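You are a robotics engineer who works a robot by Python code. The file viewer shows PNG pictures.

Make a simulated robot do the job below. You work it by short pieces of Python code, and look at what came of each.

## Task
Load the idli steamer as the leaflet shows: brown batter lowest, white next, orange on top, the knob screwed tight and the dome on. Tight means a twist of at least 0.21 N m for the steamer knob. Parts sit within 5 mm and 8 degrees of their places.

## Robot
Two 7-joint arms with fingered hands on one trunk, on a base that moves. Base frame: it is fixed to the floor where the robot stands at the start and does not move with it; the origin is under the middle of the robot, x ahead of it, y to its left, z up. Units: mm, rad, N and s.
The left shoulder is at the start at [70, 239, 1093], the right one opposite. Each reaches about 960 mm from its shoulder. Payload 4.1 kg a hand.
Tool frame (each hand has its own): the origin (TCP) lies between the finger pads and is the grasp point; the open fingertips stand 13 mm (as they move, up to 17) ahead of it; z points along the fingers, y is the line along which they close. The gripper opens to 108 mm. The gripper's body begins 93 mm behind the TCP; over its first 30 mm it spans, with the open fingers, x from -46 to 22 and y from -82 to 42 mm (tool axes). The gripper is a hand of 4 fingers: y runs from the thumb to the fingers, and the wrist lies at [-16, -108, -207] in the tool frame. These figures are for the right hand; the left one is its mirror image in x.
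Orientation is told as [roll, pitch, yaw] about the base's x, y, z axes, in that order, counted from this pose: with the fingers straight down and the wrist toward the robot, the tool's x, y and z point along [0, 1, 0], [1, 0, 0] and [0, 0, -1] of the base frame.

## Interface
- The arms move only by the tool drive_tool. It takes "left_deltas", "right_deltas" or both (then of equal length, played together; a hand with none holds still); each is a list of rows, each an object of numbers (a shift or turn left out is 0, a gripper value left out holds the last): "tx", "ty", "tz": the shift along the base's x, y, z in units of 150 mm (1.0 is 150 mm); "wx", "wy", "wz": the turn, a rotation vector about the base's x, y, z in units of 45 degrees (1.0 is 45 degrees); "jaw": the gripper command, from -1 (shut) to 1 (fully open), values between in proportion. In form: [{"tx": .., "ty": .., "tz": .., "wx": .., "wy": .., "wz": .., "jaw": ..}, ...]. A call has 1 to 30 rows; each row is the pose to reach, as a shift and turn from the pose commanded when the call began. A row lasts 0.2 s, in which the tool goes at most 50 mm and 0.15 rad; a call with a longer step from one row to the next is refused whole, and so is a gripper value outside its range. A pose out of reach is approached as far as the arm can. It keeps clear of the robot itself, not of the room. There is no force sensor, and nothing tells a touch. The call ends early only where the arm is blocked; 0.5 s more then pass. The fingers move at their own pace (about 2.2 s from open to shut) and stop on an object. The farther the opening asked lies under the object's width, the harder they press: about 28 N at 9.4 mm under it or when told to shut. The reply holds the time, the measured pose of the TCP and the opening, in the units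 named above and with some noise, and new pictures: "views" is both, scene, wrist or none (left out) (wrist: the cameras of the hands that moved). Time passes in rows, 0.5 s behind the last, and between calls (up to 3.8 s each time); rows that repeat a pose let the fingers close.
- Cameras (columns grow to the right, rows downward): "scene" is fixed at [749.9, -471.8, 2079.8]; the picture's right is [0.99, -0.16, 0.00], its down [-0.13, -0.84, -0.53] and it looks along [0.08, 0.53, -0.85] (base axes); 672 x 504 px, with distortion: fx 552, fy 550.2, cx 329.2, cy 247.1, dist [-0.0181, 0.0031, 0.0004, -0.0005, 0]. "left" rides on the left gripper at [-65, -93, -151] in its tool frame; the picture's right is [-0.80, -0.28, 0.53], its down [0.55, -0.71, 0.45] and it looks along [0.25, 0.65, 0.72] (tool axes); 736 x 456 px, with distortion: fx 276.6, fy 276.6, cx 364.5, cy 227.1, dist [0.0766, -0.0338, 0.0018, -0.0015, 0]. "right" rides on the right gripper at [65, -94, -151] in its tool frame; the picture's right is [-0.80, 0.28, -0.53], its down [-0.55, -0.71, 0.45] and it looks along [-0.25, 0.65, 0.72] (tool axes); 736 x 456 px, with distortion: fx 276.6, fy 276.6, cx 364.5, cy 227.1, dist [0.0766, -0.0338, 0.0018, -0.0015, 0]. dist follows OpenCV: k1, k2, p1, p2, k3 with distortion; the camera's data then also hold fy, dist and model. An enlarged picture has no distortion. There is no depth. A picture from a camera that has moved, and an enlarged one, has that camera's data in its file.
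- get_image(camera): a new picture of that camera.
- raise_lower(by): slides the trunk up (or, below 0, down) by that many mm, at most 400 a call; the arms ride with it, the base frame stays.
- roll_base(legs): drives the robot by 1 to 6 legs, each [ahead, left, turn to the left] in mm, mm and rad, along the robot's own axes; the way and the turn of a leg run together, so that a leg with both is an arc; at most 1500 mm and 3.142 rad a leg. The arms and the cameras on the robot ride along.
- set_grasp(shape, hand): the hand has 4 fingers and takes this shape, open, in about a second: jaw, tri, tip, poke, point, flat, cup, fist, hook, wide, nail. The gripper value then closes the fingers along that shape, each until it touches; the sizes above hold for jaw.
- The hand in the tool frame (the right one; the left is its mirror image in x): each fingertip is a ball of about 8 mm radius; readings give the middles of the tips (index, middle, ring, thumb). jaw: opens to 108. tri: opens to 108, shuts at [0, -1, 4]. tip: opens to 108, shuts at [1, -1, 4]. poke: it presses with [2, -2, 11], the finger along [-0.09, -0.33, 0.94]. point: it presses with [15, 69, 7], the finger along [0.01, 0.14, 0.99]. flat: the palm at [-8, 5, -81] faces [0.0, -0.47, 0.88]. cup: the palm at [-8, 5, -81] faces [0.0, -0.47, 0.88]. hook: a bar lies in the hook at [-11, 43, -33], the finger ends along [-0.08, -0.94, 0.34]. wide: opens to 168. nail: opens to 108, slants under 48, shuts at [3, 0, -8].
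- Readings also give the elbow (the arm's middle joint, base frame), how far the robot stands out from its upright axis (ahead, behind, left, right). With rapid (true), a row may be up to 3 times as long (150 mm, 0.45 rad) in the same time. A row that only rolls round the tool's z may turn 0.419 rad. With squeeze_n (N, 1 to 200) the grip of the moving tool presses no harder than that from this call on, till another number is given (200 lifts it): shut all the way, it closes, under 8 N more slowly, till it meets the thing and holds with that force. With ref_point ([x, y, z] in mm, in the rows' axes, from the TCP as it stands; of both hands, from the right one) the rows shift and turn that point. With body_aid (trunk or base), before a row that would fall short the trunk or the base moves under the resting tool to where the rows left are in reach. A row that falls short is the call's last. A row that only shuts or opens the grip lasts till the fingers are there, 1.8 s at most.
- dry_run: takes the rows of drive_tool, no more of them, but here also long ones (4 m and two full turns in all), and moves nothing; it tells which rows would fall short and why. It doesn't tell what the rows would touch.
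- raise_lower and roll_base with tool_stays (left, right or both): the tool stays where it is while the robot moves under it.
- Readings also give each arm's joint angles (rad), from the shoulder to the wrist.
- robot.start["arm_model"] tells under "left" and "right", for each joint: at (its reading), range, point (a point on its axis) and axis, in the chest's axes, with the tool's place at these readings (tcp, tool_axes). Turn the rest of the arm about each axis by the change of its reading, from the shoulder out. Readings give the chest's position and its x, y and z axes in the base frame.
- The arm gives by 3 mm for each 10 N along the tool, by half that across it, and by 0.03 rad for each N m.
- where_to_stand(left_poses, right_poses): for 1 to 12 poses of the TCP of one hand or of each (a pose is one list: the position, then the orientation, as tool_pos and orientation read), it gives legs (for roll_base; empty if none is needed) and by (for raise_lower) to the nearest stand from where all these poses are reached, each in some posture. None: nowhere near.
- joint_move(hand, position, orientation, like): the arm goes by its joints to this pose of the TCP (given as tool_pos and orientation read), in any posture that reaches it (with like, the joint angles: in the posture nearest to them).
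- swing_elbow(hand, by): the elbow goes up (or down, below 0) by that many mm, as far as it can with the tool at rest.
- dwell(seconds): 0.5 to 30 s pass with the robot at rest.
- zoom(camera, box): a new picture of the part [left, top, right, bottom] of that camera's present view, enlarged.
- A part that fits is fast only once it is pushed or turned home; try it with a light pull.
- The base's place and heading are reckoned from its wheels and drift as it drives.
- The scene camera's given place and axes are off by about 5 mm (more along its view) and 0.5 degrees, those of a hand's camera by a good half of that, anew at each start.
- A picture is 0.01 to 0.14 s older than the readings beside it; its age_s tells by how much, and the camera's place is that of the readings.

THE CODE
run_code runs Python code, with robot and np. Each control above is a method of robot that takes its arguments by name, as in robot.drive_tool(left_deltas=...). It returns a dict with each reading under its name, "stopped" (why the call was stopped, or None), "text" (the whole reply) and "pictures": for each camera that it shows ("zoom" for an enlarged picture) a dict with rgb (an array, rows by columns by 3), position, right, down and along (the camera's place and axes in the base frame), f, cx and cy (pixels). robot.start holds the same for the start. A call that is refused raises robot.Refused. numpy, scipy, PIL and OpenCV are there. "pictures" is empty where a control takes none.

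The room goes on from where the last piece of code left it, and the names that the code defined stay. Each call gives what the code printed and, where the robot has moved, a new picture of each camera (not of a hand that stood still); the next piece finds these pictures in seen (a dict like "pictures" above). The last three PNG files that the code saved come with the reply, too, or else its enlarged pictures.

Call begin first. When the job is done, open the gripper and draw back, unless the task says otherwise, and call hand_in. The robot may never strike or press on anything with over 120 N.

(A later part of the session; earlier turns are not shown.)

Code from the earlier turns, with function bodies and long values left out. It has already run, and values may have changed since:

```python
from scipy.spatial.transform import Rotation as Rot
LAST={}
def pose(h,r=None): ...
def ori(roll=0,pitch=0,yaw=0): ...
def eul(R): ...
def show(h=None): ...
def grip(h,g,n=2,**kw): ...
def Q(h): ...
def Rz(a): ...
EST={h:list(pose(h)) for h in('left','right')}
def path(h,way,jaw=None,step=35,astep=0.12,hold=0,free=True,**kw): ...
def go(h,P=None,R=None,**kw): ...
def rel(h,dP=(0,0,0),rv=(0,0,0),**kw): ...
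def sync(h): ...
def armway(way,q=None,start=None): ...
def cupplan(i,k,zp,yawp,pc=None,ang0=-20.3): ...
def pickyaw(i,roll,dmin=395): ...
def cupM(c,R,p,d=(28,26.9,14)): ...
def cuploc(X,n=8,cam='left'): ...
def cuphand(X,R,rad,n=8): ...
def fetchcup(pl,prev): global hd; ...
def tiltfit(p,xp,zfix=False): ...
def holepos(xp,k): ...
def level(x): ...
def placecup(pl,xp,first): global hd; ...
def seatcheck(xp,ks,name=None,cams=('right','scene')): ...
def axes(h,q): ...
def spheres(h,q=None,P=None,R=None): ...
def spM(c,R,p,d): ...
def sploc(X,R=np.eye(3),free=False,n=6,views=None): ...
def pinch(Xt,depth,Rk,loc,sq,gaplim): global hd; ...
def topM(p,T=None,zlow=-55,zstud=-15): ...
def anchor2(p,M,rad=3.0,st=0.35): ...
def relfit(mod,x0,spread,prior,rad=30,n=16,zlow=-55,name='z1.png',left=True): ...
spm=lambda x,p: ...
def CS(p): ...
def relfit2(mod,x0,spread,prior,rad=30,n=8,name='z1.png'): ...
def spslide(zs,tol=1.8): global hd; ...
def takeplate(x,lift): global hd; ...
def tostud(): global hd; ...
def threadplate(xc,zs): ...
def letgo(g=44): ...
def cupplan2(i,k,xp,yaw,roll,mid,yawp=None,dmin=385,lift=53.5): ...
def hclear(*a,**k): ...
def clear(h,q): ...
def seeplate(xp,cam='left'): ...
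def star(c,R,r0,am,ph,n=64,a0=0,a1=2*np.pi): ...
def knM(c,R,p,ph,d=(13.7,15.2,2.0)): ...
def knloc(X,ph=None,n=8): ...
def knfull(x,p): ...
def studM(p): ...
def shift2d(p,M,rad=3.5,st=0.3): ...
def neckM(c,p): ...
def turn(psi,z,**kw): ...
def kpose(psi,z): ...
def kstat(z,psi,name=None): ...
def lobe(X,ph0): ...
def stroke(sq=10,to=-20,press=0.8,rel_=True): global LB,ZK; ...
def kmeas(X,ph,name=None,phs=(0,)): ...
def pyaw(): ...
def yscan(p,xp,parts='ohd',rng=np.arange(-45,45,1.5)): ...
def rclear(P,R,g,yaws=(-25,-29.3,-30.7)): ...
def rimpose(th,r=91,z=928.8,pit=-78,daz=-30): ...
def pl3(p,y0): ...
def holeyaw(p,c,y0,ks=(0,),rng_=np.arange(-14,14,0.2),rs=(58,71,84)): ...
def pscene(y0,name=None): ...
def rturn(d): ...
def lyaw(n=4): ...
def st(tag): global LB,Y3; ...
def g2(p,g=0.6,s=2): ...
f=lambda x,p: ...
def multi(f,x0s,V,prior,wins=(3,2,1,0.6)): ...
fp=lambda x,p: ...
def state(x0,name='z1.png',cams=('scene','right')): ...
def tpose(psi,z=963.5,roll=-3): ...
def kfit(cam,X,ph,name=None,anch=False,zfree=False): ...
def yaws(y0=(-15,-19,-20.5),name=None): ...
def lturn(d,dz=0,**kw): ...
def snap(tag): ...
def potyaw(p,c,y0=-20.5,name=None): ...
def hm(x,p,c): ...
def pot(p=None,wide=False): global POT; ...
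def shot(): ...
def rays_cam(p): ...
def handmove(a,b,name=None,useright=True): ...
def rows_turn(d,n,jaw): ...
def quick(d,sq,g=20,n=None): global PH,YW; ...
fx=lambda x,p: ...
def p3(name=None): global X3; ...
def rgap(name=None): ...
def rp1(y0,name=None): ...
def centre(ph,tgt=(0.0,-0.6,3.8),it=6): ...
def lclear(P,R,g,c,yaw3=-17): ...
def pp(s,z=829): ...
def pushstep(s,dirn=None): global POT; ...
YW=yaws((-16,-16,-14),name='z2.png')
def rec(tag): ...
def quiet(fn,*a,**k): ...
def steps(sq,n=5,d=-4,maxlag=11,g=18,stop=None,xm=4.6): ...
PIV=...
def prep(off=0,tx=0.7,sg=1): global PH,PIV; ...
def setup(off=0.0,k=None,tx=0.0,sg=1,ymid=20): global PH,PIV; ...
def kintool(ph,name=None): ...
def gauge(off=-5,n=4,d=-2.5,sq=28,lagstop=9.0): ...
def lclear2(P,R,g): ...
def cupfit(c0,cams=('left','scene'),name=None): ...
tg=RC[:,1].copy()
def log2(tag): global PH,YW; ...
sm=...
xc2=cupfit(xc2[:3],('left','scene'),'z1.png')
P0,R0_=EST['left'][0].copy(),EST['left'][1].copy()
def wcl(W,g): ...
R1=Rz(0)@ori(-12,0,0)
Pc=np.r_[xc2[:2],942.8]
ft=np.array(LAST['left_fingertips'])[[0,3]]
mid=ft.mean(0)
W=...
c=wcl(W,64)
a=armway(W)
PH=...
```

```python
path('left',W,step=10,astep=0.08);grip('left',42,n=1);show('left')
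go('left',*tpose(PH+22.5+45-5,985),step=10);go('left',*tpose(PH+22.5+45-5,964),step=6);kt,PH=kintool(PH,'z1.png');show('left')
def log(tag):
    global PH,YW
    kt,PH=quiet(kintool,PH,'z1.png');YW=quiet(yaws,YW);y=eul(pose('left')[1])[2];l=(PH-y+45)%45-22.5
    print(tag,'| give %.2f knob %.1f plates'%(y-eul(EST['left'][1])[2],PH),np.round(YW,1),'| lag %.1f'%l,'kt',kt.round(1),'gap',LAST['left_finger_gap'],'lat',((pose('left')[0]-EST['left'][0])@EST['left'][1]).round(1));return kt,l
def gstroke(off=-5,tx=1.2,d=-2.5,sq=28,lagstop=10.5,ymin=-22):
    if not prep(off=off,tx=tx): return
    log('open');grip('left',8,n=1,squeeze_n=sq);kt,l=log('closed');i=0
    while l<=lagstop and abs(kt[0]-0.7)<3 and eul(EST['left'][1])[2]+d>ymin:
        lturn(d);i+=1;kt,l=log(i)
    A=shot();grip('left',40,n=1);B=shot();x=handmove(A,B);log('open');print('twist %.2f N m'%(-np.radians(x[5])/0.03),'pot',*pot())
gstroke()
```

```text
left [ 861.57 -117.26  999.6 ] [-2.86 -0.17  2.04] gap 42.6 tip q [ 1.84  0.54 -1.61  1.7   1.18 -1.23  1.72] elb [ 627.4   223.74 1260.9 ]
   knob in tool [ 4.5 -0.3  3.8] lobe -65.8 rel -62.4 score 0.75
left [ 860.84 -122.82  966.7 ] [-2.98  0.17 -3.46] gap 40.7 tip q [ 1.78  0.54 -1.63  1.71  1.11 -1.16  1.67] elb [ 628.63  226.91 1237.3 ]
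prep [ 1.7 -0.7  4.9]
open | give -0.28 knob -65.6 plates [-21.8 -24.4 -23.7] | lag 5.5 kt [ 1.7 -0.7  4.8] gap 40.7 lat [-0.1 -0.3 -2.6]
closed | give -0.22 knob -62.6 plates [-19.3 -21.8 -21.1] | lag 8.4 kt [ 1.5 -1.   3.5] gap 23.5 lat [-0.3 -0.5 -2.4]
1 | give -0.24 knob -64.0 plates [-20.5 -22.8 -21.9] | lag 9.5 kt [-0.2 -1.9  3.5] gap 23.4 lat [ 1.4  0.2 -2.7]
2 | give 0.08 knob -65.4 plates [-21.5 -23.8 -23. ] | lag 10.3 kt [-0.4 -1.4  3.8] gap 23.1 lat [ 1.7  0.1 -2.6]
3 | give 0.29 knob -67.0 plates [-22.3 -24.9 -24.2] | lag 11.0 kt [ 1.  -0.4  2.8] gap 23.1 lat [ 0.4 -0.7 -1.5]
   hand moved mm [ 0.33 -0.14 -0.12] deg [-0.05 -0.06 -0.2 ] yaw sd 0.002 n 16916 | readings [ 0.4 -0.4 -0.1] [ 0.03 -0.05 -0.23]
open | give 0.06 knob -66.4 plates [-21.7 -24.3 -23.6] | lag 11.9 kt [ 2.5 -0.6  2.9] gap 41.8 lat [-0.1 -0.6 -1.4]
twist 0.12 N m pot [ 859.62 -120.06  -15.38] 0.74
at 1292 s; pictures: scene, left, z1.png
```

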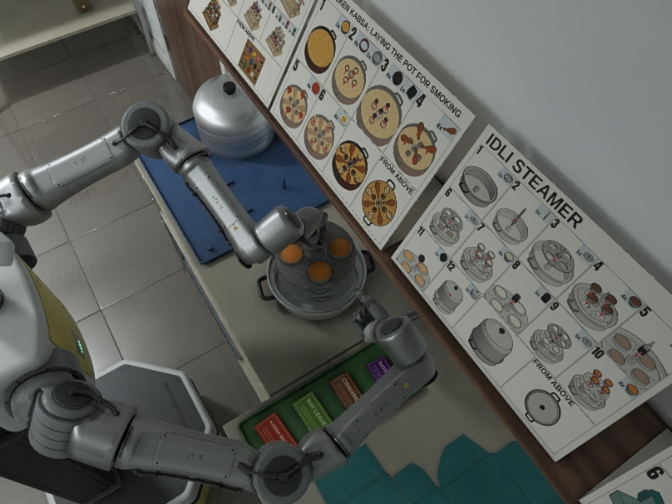

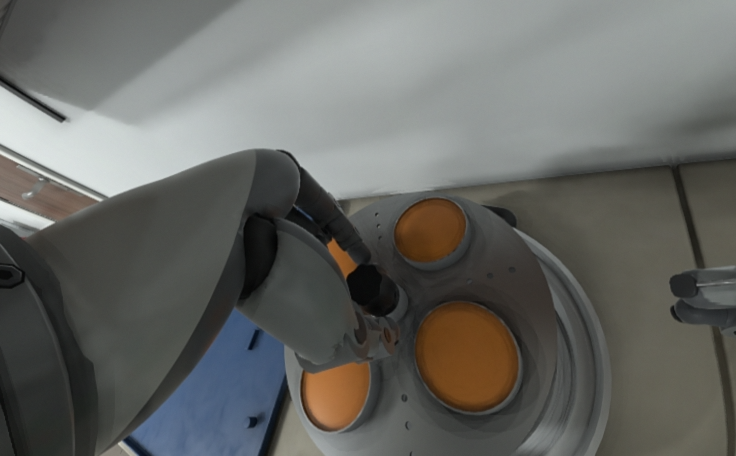

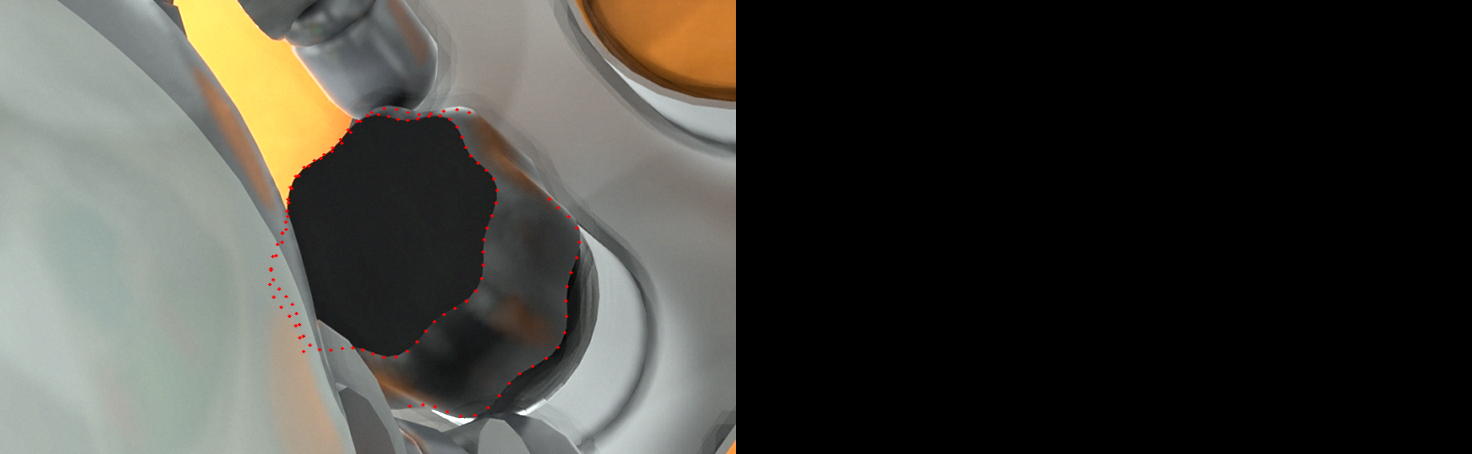

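```python
gstroke(off=0,tx=0.6,d=-3,lagstop=12.5)
```

```text
prep [3.8 2.1 3.9]
at 1302 s; pictures: scene, left, 3347_zoom.png, 3350_zoom.png, 3353_zoom.png
```

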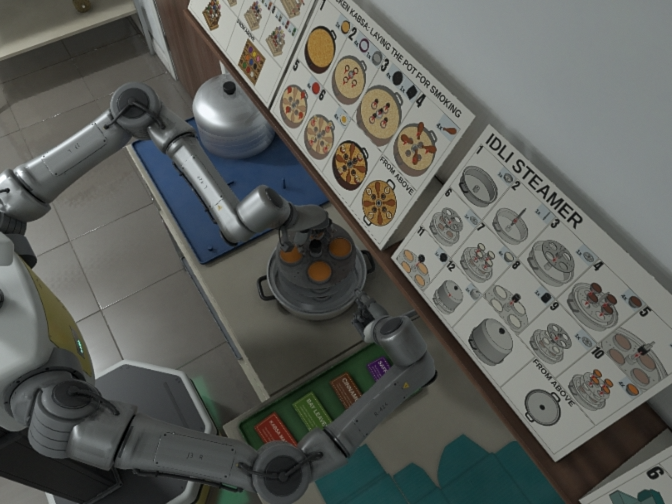

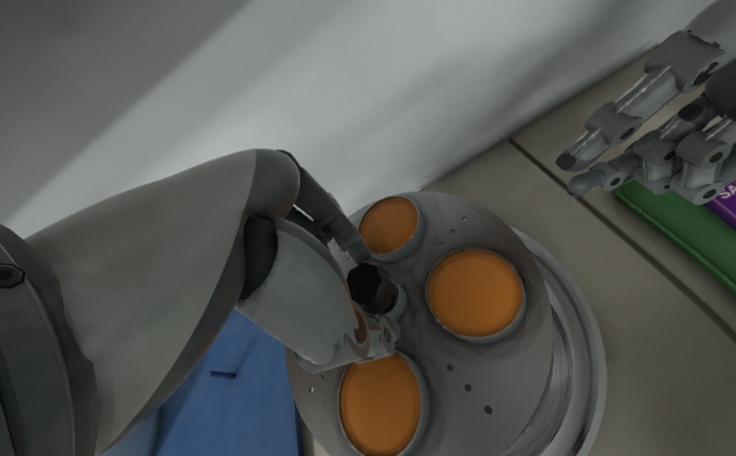

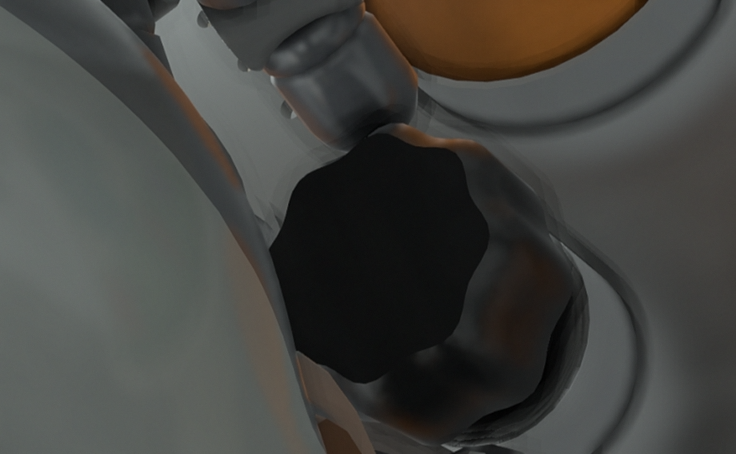

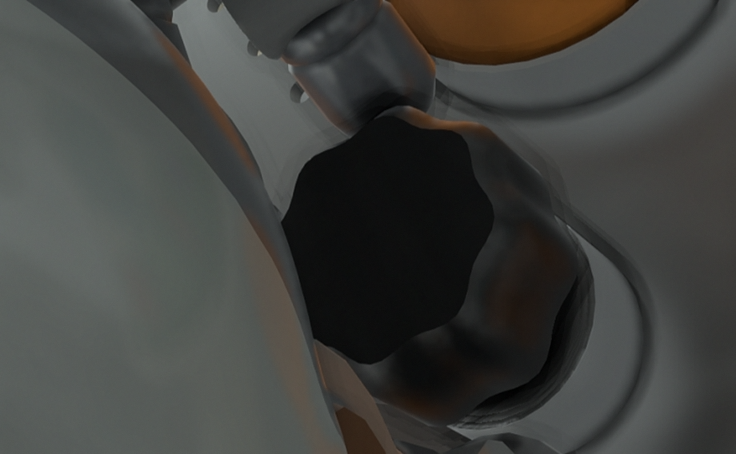

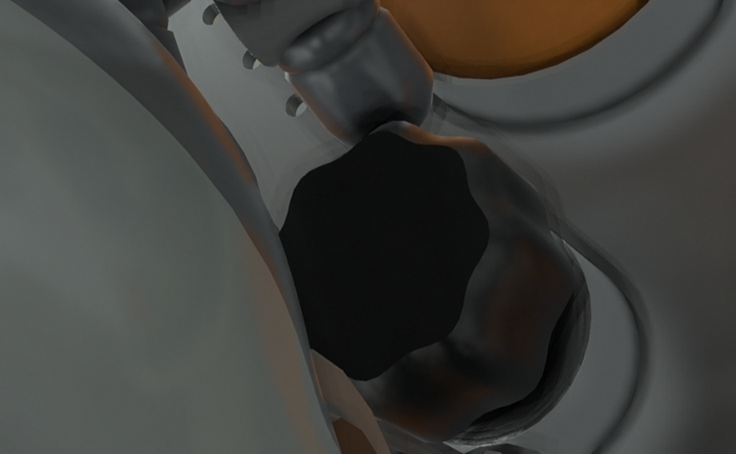

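```python
def centre(ph,tgt=(0.0,-0.6,3.8),it=9):
    for i in range(it):
        kt,ph=kintool(ph);e=kt-np.array(tgt);e[2]=np.clip(e[2],-2.5,2.5)
        if abs(e[0])<0.8 and abs(e[1])<1.3 and abs(e[2])<1.8: break
        rel('left',EST['left'][1]@e*(0.7 if i==0 else 0.35),free=False)
    else: kt,ph=kintool(ph)
    return kt,ph
def gstroke(off=-5,tx=1.2,d=-2.5,sq=28,lagstop=10.5,ymin=-22,reprep=True):
    global PH,PIV
    if reprep: quiet(setup,tx=tx,off=off)
    kt,PH=quiet(centre,PH,(tx,-0.6,3.8));PIV=EST['left'][0]+EST['left'][1]@kt;print('prep',kt.round(1),'yaw %.1f'%eul(EST['left'][1])[2])
    if abs(kt[0]-tx)>1.3: log('skip');return
    log('open');grip('left',8,n=1,squeeze_n=sq);kt,l=log('closed');i=0
    while l<=lagstop and abs(kt[0]-0.7)<3 and eul(EST['left'][1])[2]+d>ymin:
        lturn(d);i+=1;kt,l=log(i)
    A=shot();grip('left',40,n=1);B=shot();x=handmove(A,B);log('open');print('twist %.2f N m'%(-np.radians(x[5])/0.03),'pot',*pot())
gstroke(off=0,tx=0.4,d=-3,lagstop=12.5,reprep=False)
```

```text
prep [ 0.1 -1.7  4. ] yaw 1.1
open | give -0.15 knob -66.0 plates [-21.7 -24.3 -23.6] | lag 0.6 kt [ 0.  -1.7  3.9] gap 41.7 lat [ 0.9  0.5 -0.9]
closed | give -0.04 knob -66.3 plates [-21.8 -24.4 -23.7] | lag 0.2 kt [-0.3 -1.1  3.9] gap 22.6 lat [ 0.9  0.3 -0.7]
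1 | give 0.21 knob -67.3 plates [-22.5 -25.1 -24.5] | lag 1.9 kt [-0.7 -0.7  4.2] gap 22.5 lat [ 1.2  0.2 -0.9]
2 | give 0.35 knob -67.4 plates [-22.8 -25.5 -25.1] | lag 4.7 kt [-0.1 -0.1  4.9] gap 22.3 lat [ 1.1  0.1 -0.8]
3 | give 0.25 knob -69.1 plates [-23.  -25.8 -25.5] | lag 6.0 kt [-0.4 -0.5  5. ] gap 22.3 lat [ 1.3  0.1 -1.1]
4 | give 0.44 knob -71.5 plates [-23.1 -25.9 -25.7] | lag 6.4 kt [-0.3 -0.3  4.7] gap 22.2 lat [ 1.2 -0.2 -1. ]
5 | give 0.52 knob -74.1 plates [-23.2 -26.  -25.9] | lag 6.8 kt [-0.4 -0.8  4.7] gap 22.2 lat [ 1.2 -0.  -1.2]
6 | give 0.60 knob -76.6 plates [-23.2 -26.1 -26. ] | lag 7.2 kt [-0.  -0.4  5.5] gap 22.2 lat [ 1.2 -0.  -1.3]
7 | give 0.68 knob -79.5 plates [-23.2 -26.1 -26. ] | lag 7.2 kt [-0.1 -0.5  5.3] gap 22.2 lat [ 1.2 -0.1 -1.3]
   hand moved mm [-0.11 -0.63  1.07] deg [-0.03 -0.02 -0.73] yaw sd 0.003 n 46529 | readings [-0.  -1.6  1.2] [-0.12  0.17 -0.69]
open | give -0.01 knob -77.3 plates [-22.4 -25.  -24.7] | lag 10.1 kt [ 2.1 -1.7  7. ] gap 42.6 lat [-0.4  0.4 -2.4]
twist 0.42 N m pot [ 859.65 -120.06  -15.4 ] 0.77
at 1310 s; pictures: scene, left, z1.png
```

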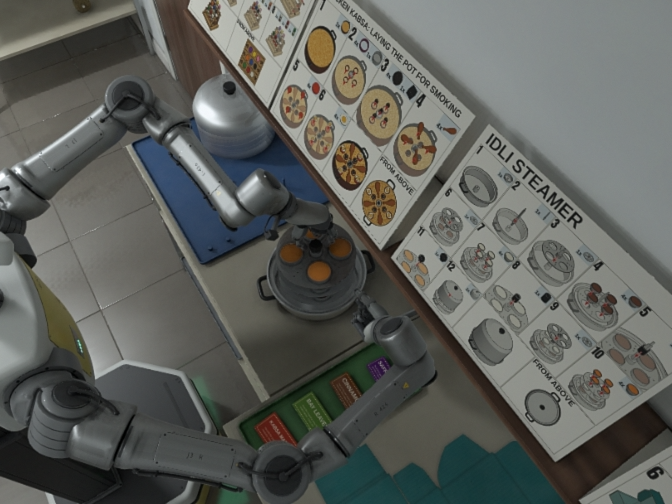

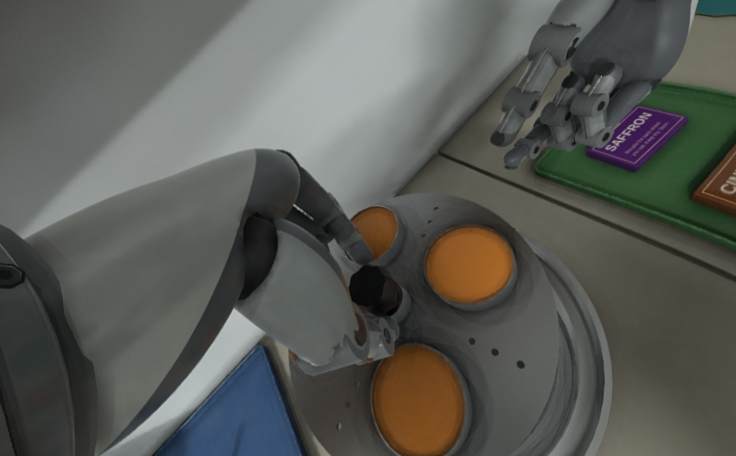

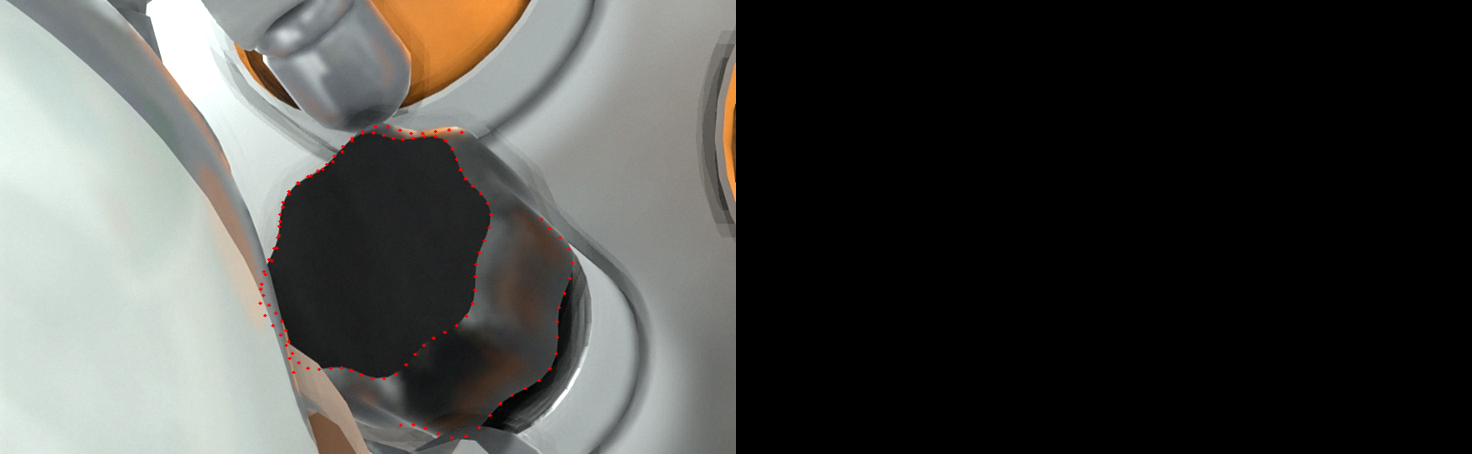

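```python
def gstroke(off=0,tx=0.3,d=-3,sq=28,lagstop=11,ymin=-22,givemax=0.8,nmax=10):
    global PH,PIV
    quiet(setup,tx=tx,off=off,ymid=15)
    kt,PH=quiet(centre,PH,(tx,-0.9,3.8));PIV=EST['left'][0]+EST['left'][1]@kt;print('prep',kt.round(1),'yaw %.1f'%eul(EST['left'][1])[2],clear('left',Q('left')))
    if abs(kt[0]-tx)>1.3: log('skip');return
    log('open');g0=eul(pose('left')[1])[2]-eul(EST['left'][1])[2];grip('left',8,n=1,squeeze_n=sq);kt,l=log('closed');i=0
    while l<=lagstop and abs(kt[0]-0.5)<3 and eul(EST['left'][1])[2]+d>ymin and i<nmax:
        lturn(d);i+=1;kt,l=log(i)
        if eul(pose('left')[1])[2]-eul(EST['left'][1])[2]-g0>givemax: break
    A=shot();grip('left',40,n=1);B=shot();x=handmove(A,B);log('open');print('twist %.2f N m'%(-np.radians(x[5])/0.03),'pot',*pot())
gstroke(givemax=0.9)
```

```text
prep [-0.1 -1.8  2.2] yaw 35.2 [ 59. 160. 200. 136.]
open | give -0.14 knob -77.4 plates [-22.5 -25.1 -24.6] | lag 0.1 kt [-0.1 -1.8  2.2] gap 42.6 lat [-0.6  0.3 -0.4]
closed | give -0.03 knob -76.1 plates [-22.  -24.4 -23.8] | lag 1.2 kt [-2.6 -1.2  1.7] gap 22.8 lat [-0.2  0.2 -0.3]
   hand moved mm [ 0.35 -0.21  0.35] deg [-0.06 -0.03 -0.08] yaw sd 0.002 n 16163 | readings [ 0.4 -0.4  0.4] [ 0.02 -0.13  0.06]
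open | give 0.03 knob -76.6 plates [-21.8 -24.3 -23.9] | lag 0.7 kt [-0.1 -1.7  2.7] gap 42.3 lat [-0.8  0.3 -0.7]
twist 0.05 N m pot [ 859.64 -120.09  -15.31] 0.76
at 1319 s; pictures: scene, left, z1.png
```

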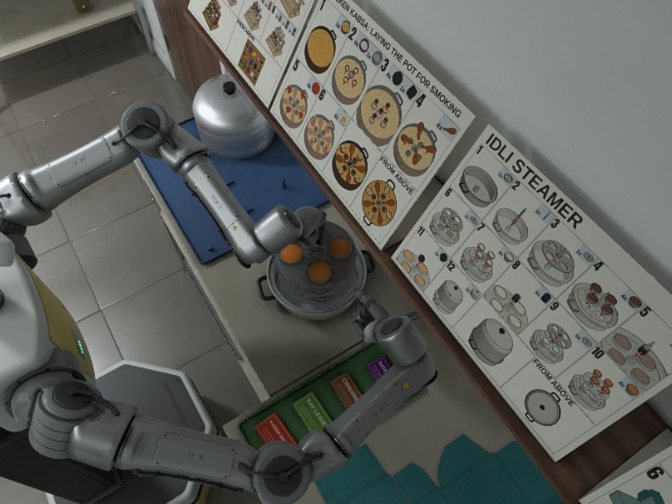

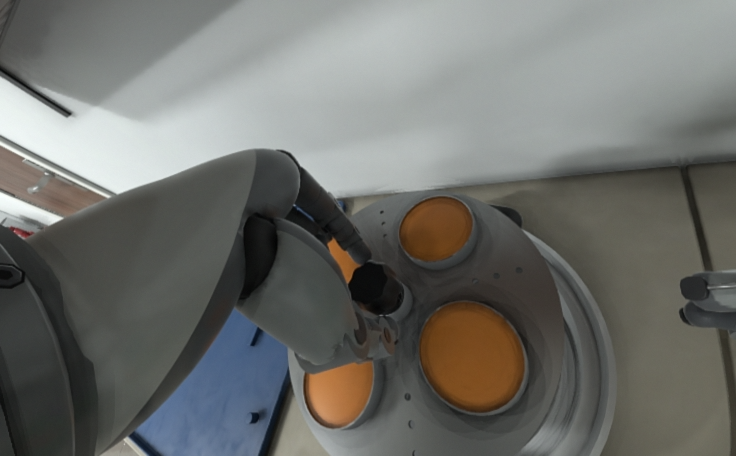

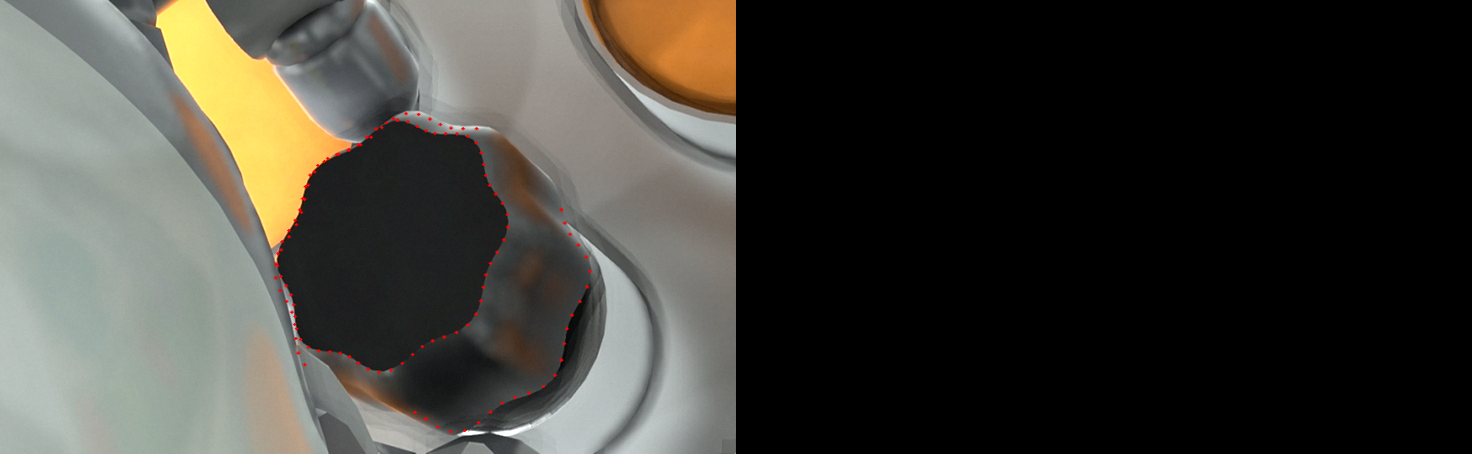

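```python
gstroke(tx=1.0,givemax=0.9,nmax=9)
```

```text
prep [ 1.2 -0.7  3.8] yaw 35.9 [ 57. 159. 201. 135.]
open | give 0.02 knob -76.4 plates [-21.8 -24.3 -23.9] | lag 0.1 kt [ 1.2 -0.7  3.8] gap 42.3 lat [-0.2  0.   0. ]
closed | give -0.15 knob -75.3 plates [-21.  -23.5 -23.1] | lag 1.4 kt [ 0.  -0.4  3.2] gap 25.5 lat [-0.2 -0.1  0.2]
1 | give -0.19 knob -76.4 plates [-21.9 -24.5 -24.1] | lag 3.3 kt [-0.6  0.3  3.9] gap 25.0 lat [ 0.5 -0.6 -0.6]
2 | give -0.11 knob -76.7 plates [-22.1 -24.5 -24. ] | lag 6.0 kt [ 0.8 -0.1  4.7] gap 23.7 lat [ 0.2 -0.1 -0.7]
3 | give 0.19 knob -77.1 plates [-22.6 -25.1 -24.6] | lag 8.2 kt [0.5 0.  4.5] gap 23.7 lat [ 0.3 -0.4 -0.7]
4 | give 0.21 knob -78.2 plates [-22.9 -25.6 -25.4] | lag 10.1 kt [0.  0.2 4.1] gap 23.7 lat [ 0.6 -0.8 -0.7]
5 | give 0.46 knob -79.1 plates [-23.2 -26.  -25.8] | lag 12.0 kt [ 1.2 -0.   4.7] gap 23.6 lat [-0.1 -0.3 -1.1]
   hand moved mm [0.16 0.04 0.8 ] deg [-0.07  0.02 -0.42] yaw sd 0.003 n 20433 | readings [0.1 0.9 0.7] [-0.2   0.04 -0.57]
open | give -0.11 knob -77.5 plates [-22.3 -25.  -24.6] | lag 14.2 kt [ 0.4 -0.8  6.4] gap 42.0 lat [ 0.7  0.1 -1.8]
twist 0.24 N m pot [ 859.66 -120.01  -15.38] 0.77
at 1329 s; pictures: scene, left, z1.png
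```

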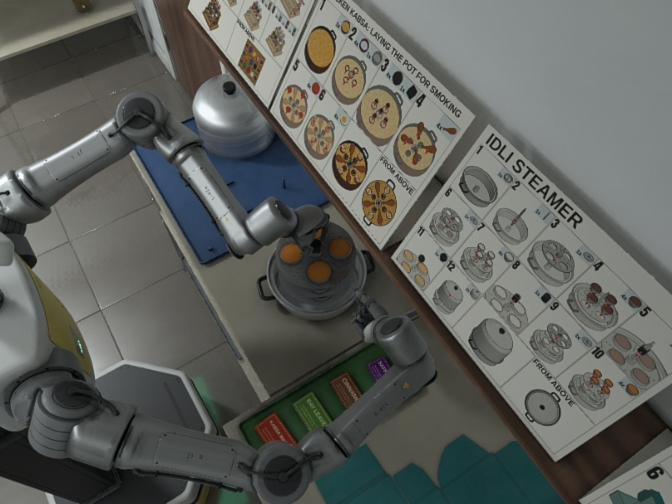

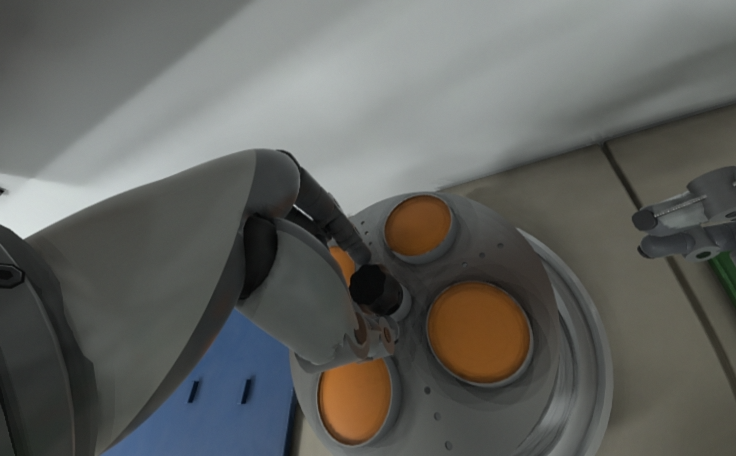

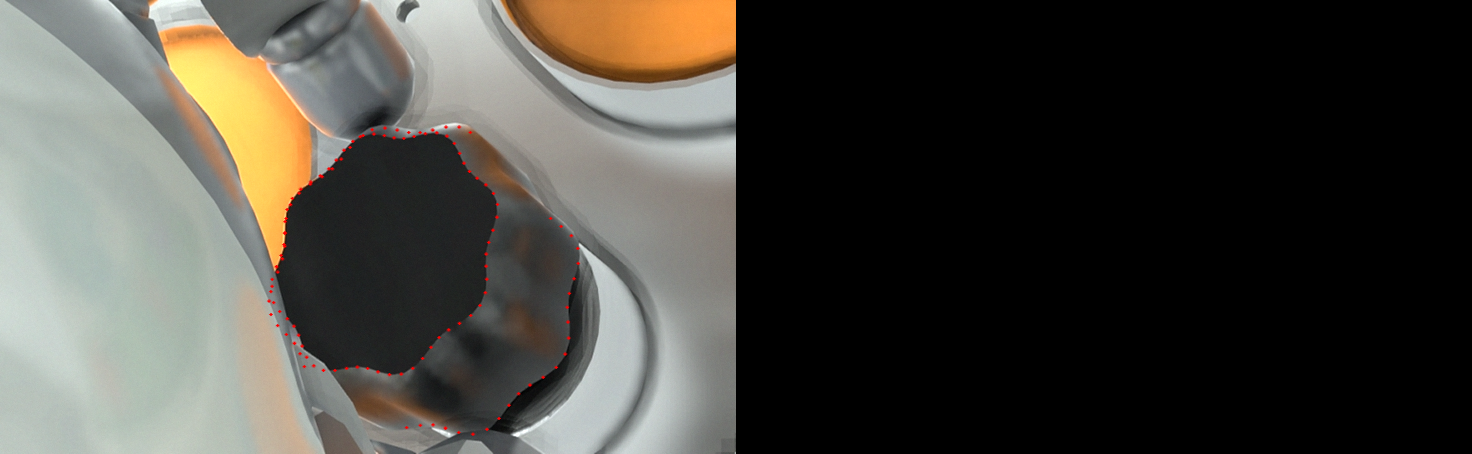

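```python
def gstroke(off=0,tx=0.5,d=-3,sq=28,lagstop=11.5,ymin=-22,givemax=0.9,nmax=10):
    global PH,PIV
    quiet(setup,tx=tx,off=off,ymid=15)
    for tr in range(4):
        kt,PH=quiet(centre,PH,(tx,-0.9,3.8));PIV=EST['left'][0]+EST['left'][1]@kt
        if abs(kt[0]-tx)>1.3: continue
        g0=eul(pose('left')[1])[2]-eul(EST['left'][1])[2];grip('left',8,n=1,squeeze_n=sq);kt,l=log('closed')
        if LAST['left_finger_gap']<23.3 and abs(kt[0]-0.3)<1.6: break
        grip('left',40,n=1)
    else: print('no good grip');return 0
    i=0
    while l<=lagstop and abs(kt[0]-0.3)<3 and eul(EST['left'][1])[2]+d>ymin and i<nmax:
        lturn(d);i+=1;kt,l=log(i)
        if eul(pose('left')[1])[2]-eul(EST['left'][1])[2]-g0>givemax: break
    A=shot();grip('left',40,n=1);B=shot();x=handmove(A,B);log('open');T=-np.radians(x[5])/0.03;print('twist %.2f N m'%T,'pot',*pot());return T
T=gstroke(off=1)
if T<0.44: T=gstroke(off=1)
```

```text
closed | give 0.08 knob -77.0 plates [-21.8 -24.4 -24.1] | lag -0.6 kt [-2.1 -1.6  1.3] gap 25.2 lat [1.  0.7 0.1]
closed | give 0.14 knob -76.1 plates [-21.3 -23.8 -23.2] | lag 0.3 kt [-1.4 -0.3  2.3] gap 24.8 lat [-0.4 -0.8 -0.1]
closed | give 0.14 knob -76.6 plates [-21.4 -23.9 -23.5] | lag -0.3 kt [-2.2 -1.2  2.2] gap 22.8 lat [-0.6 -0.6 -0.1]
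closed | give -0.03 knob -72.3 plates [-17.4 -20.1 -19.9] | lag 4.2 kt [ 0.9 -0.3  3.5] gap 23.3 lat [-0.1 -0.4 -0. ]
no good grip
closed | give -0.16 knob -73.2 plates [-18.3 -20.9 -20.7] | lag -1.8 kt [-0.4 -0.9  3.9] gap 22.7 lat [ 0.4  0.  -0.7]
1 | give -0.03 knob -75.4 plates [-20.2 -22.8 -22.8] | lag -1.2 kt [-0.1 -0.4  3.8] gap 22.6 lat [ 0.2 -0.3 -0.6]
2 | give -0.00 knob -77.6 plates [-22.1 -24.7 -24.5] | lag -0.3 kt [0.2 0.3 3.3] gap 22.5 lat [-0.  -0.8  0.1]
3 | give 0.47 knob -78.8 plates [-22.6 -25.3 -25.3] | lag 1.0 kt [0.2 0.3 2.6] gap 22.5 lat [ 0. -1.  0.]
4 | give 0.32 knob -79.6 plates [-23.2 -25.9 -26. ] | lag 3.3 kt [0.8 0.7 3.5] gap 22.4 lat [-0.  -0.8  0. ]
5 | give 0.52 knob -80.5 plates [-23.4 -26.2 -26.3] | lag 5.3 kt [0.8 0.6 4. ] gap 22.3 lat [-0.  -0.8 -0.3]
6 | give 0.59 knob -83.1 plates [-23.4 -26.3 -26.4] | lag 5.5 kt [1.  0.2 4.2] gap 21.5 lat [-0.1 -0.6 -0.3]
   hand moved mm [ 0.37 -0.32  0.82] deg [-0.04  0.04 -0.57] yaw sd 0.003 n 47080 | readings [ 0.7 -0.2  1.7] [-0.21  0.08 -0.46]
open | give 0.14 knob -80.7 plates [-22.5 -25.1 -25. ] | lag 8.4 kt [ 1.3 -1.2  6.6] gap 41.4 lat [-0.1  0.1 -2. ]
twist 0.33 N m pot [ 859.66 -120.06  -15.43] 0.77
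at 1363 s; pictures: scene, left, z1.png
```

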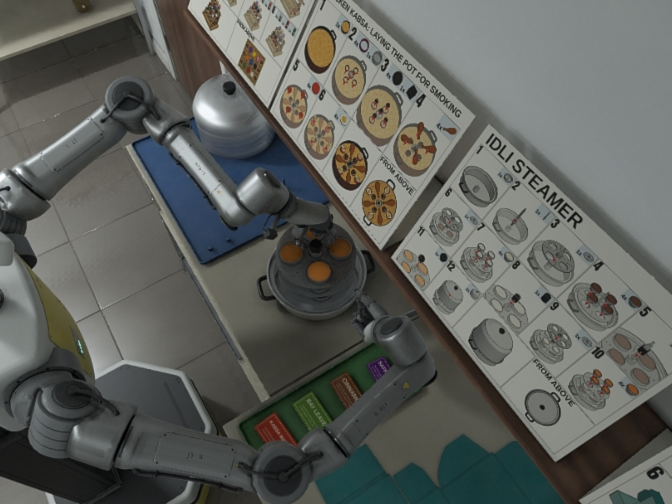

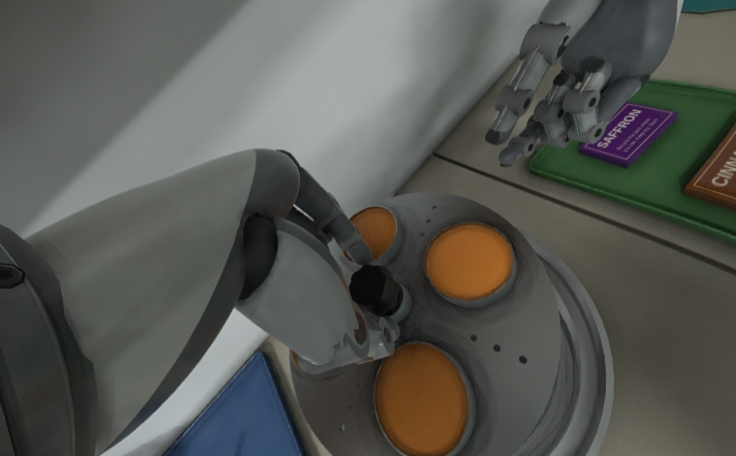

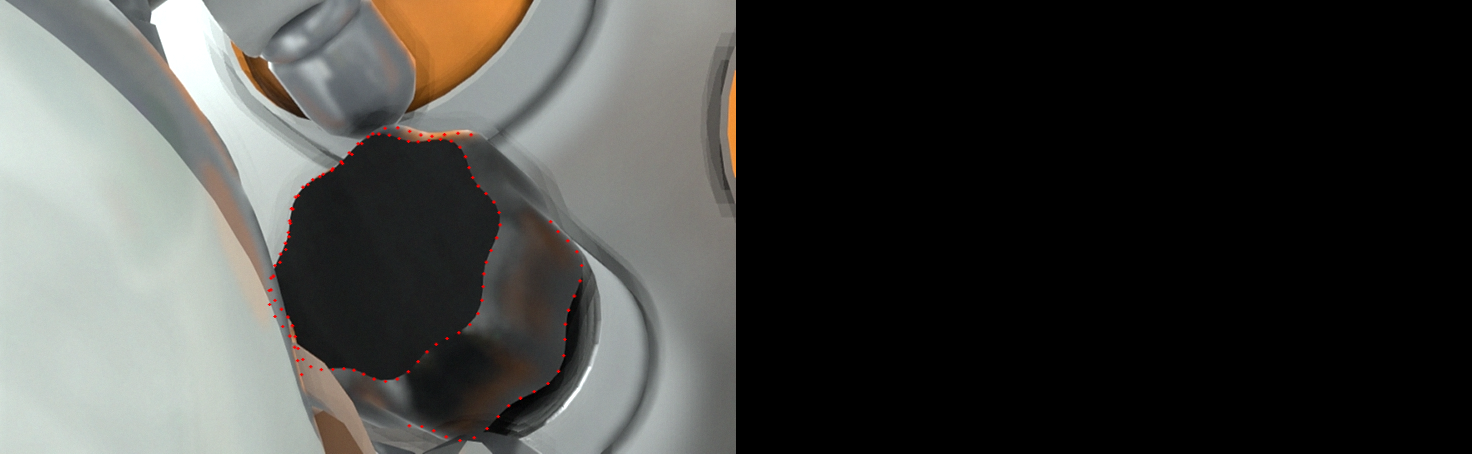

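```python
T=gstroke(off=0,tx=0.9,nmax=12,givemax=1.0)
if T==0: T=gstroke(off=0,tx=0.9,nmax=12,givemax=1.0)
```

```text
closed | give -0.23 knob -74.8 plates [-17.2 -19.8 -19.7] | lag 6.1 kt [1.6 0.1 2.5] gap 24.3 lat [-0.8 -0.7 -0.2]
closed | give -0.12 knob -72.6 plates [-15.5 -17.7 -17.4] | lag 8.3 kt [0.9 1.  2.8] gap 23.3 lat [-0.6 -0.6 -0.2]
closed | give -0.17 knob -72.0 plates [-14.6 -16.9 -16.8] | lag 8.9 kt [ 0.9 -0.2  2.9] gap 22.4 lat [-0.6 -0.6 -0.4]
1 | give -0.04 knob -72.6 plates [-15.4 -17.7 -17.5] | lag 11.1 kt [1.3 0.4 2.9] gap 21.8 lat [-0.7 -0.6 -0.3]
2 | give 0.10 knob -75.3 plates [-17.9 -20.  -19.6] | lag 11.3 kt [ 0.5 -1.1  3.5] gap 21.8 lat [ 0.2  1.1 -0.8]
3 | give -0.11 knob -78.0 plates [-20.4 -22.7 -22.5] | lag 11.8 kt [0.7 1.3 3.1] gap 21.8 lat [-0.1 -1.5 -0.6]
   hand moved mm [0.76 0.44 0.32] deg [-0.09  0.08 -0.09] yaw sd 0.002 n 20197 | readings [1.7 1.5 1. ] [-0.04  0.11 -0.  ]
open | give -0.11 knob -78.3 plates [-20.4 -22.8 -22.6] | lag 11.5 kt [-0.1 -1.5  4.5] gap 42.4 lat [ 0.6  0.7 -1.7]
twist 0.05 N m pot [ 859.68 -120.01  -15.41] 0.77
at 1383 s; pictures: scene, left, z1.png
```

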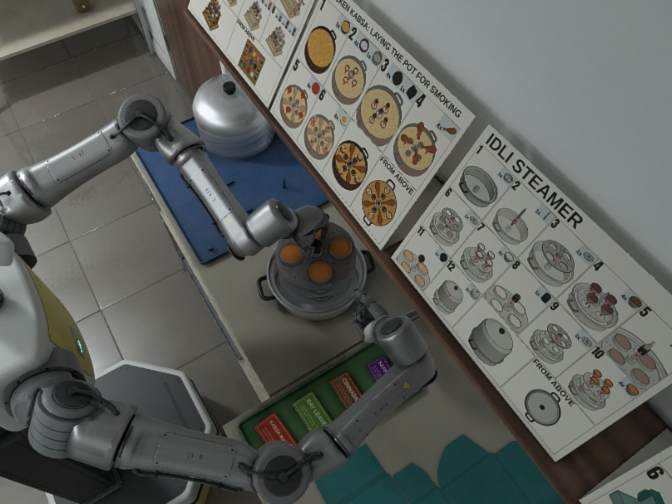

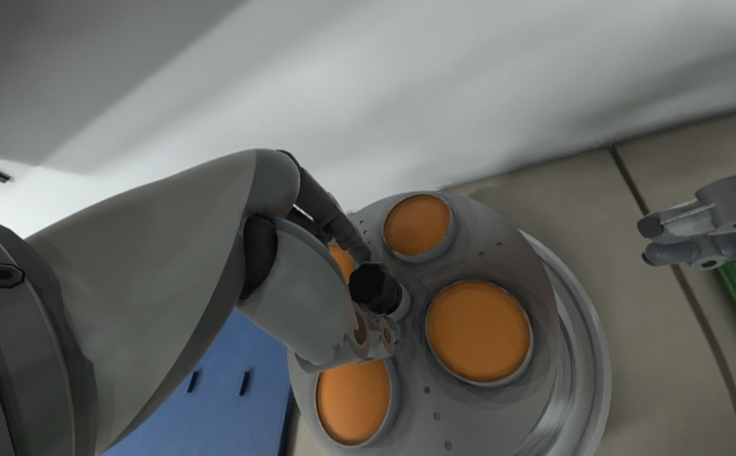

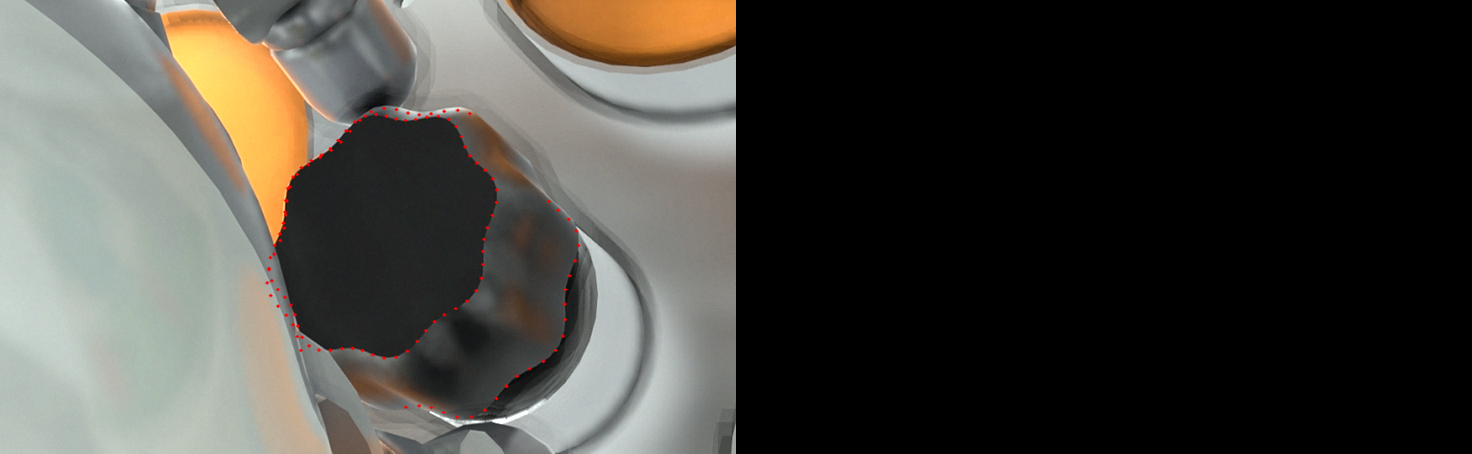

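```python
T=gstroke(off=1,tx=0.5,nmax=13,givemax=1.0,lagstop=13)
```

```text
closed | give -0.02 knob -78.3 plates [-20.5 -22.9 -22.6] | lag -1.0 kt [-3.9  0.   3. ] gap 22.5 lat [ 0.9 -0.3 -0. ]
closed | give -0.19 knob -74.2 plates [-17.3 -19.6 -19.3] | lag 3.4 kt [ 0.2 -0.9  2.6] gap 23.4 lat [ 0.5 -0.3 -1.2]
closed | give -0.13 knob -73.6 plates [-16.6 -18.8 -18.6] | lag 3.9 kt [-0.2 -0.5  3.6] gap 25.5 lat [ 0.5 -0.3 -1.3]
closed | give -0.13 knob -72.1 plates [-15.4 -17.4 -17. ] | lag 5.3 kt [ 0.5 -0.9  0.8] gap 24.6 lat [-0.2 -0.   0.3]
no good grip
at 1400 s; pictures: scene, left, z1.png
```

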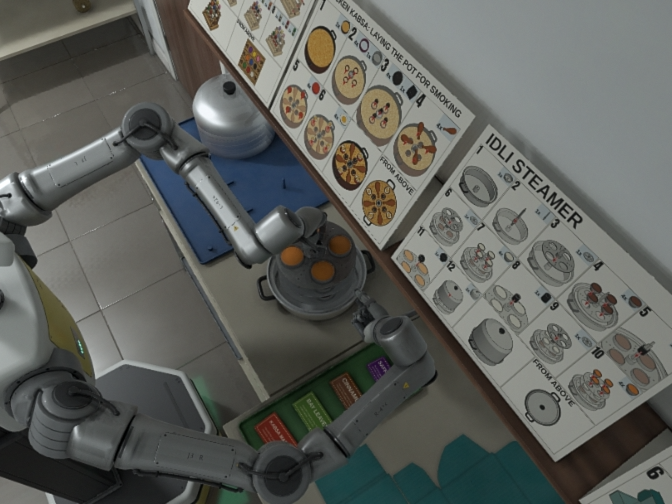

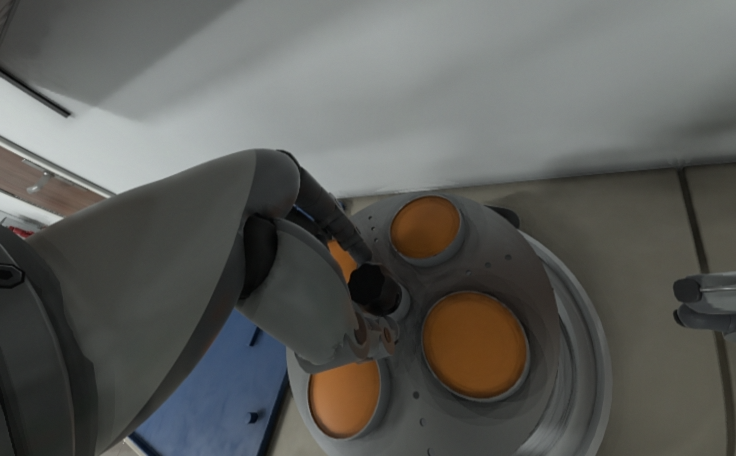

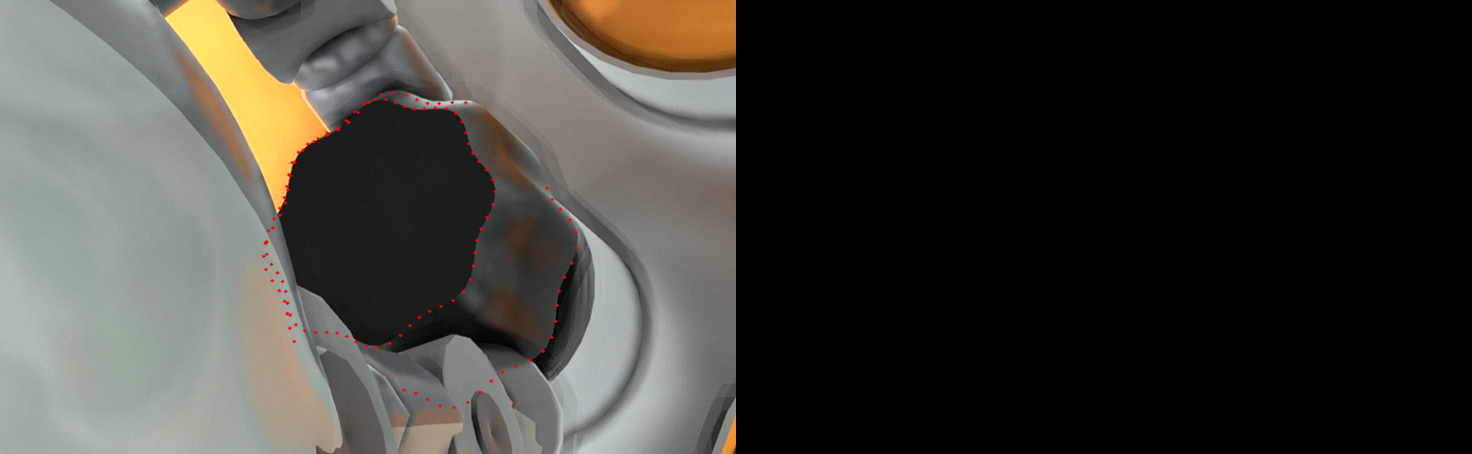

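```python
def gstroke(off=0,tx=0.5,d=-3,sq=28,lagstop=12.5,ymin=-22,givemax=1.0,nmax=14):
    global PH,PIV
    quiet(setup,tx=tx,off=off,ymid=18)
    for tr in range(3):
        kt,PH=quiet(centre,PH,(tx,-0.9,3.8));PIV=EST['left'][0]+EST['left'][1]@kt
        if abs(kt[0]-tx)>1.3: continue
        g0=eul(pose('left')[1])[2]-eul(EST['left'][1])[2];grip('left',8,n=1,squeeze_n=sq);kt,l=log('closed')
        if abs(kt[0]-0.3)<1.8: break
        grip('left',40,n=1)
    else: print('no good grip');return 0
    i=0
    while l<=lagstop and abs(kt[0]-0.3)<3 and eul(EST['left'][1])[2]+d>ymin and i<nmax:
        lturn(d);i+=1;kt,l=log(i)
        if eul(pose('left')[1])[2]-eul(EST['left'][1])[2]-g0>givemax: break
    A=shot();grip('left',40,n=1);B=shot();x=handmove(A,B);log('open');T=-np.radians(x[5])/0.03;print('twist %.2f N m'%T,'pot',*pot());return T
T=gstroke(off=2,tx=0.6)
```

```text
closed | give 0.01 knob -72.5 plates [-14.5 -16.8 -16.7] | lag -2.4 kt [ 1.2 -1.   3.7] gap 22.0 lat [-0.1 -0.8 -1.3]
1 | give 0.03 knob -74.9 plates [-16.9 -18.9 -18.7] | lag -1.8 kt [ 0.9 -0.3  4.3] gap 21.3 lat [ 0.1 -0.3 -1.3]
2 | give 0.06 knob -77.7 plates [-20.1 -22.  -21.6] | lag -1.7 kt [ 0.4 -0.8  3.6] gap 21.5 lat [ 0.6 -0.2 -1.1]
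3 | give 0.13 knob -79.7 plates [-22.  -24.1 -23.8] | lag -0.7 kt [ 0.7 -0.1  4.5] gap 21.6 lat [ 0.5 -0.3 -1.1]
4 | give 0.38 knob -80.7 plates [-22.8 -25.  -24.9] | lag 1.1 kt [ 0.7 -1.3  3.6] gap 21.6 lat [ 0.4  0.6 -0.6]
5 | give 0.46 knob -82.0 plates [-23.  -25.5 -25.5] | lag 2.6 kt [ 0.3 -0.5  4. ] gap 21.5 lat [ 0.7  0.2 -0.7]
6 | give 0.65 knob -83.1 plates [-23.3 -25.9 -26.1] | lag 4.4 kt [ 0.7 -0.7  3.8] gap 21.5 lat [ 0.3  0.3 -0.7]
   hand moved mm [-0.6   0.1   0.35] deg [ 0.09  0.   -0.44] yaw sd 0.002 n 46893 | readings [-0.1  0.1  0. ] [-0.   -0.   -0.57]
open | give 0.08 knob -80.4 plates [-22.3 -24.6 -24.6] | lag 7.6 kt [ 0.4 -0.6  3.9] gap 41.6 lat [ 0.4  0.2 -0.7]
twist 0.25 N m pot [ 859.66 -120.07  -15.41] 0.77
at 1413 s; pictures: scene, left, z1.png
```

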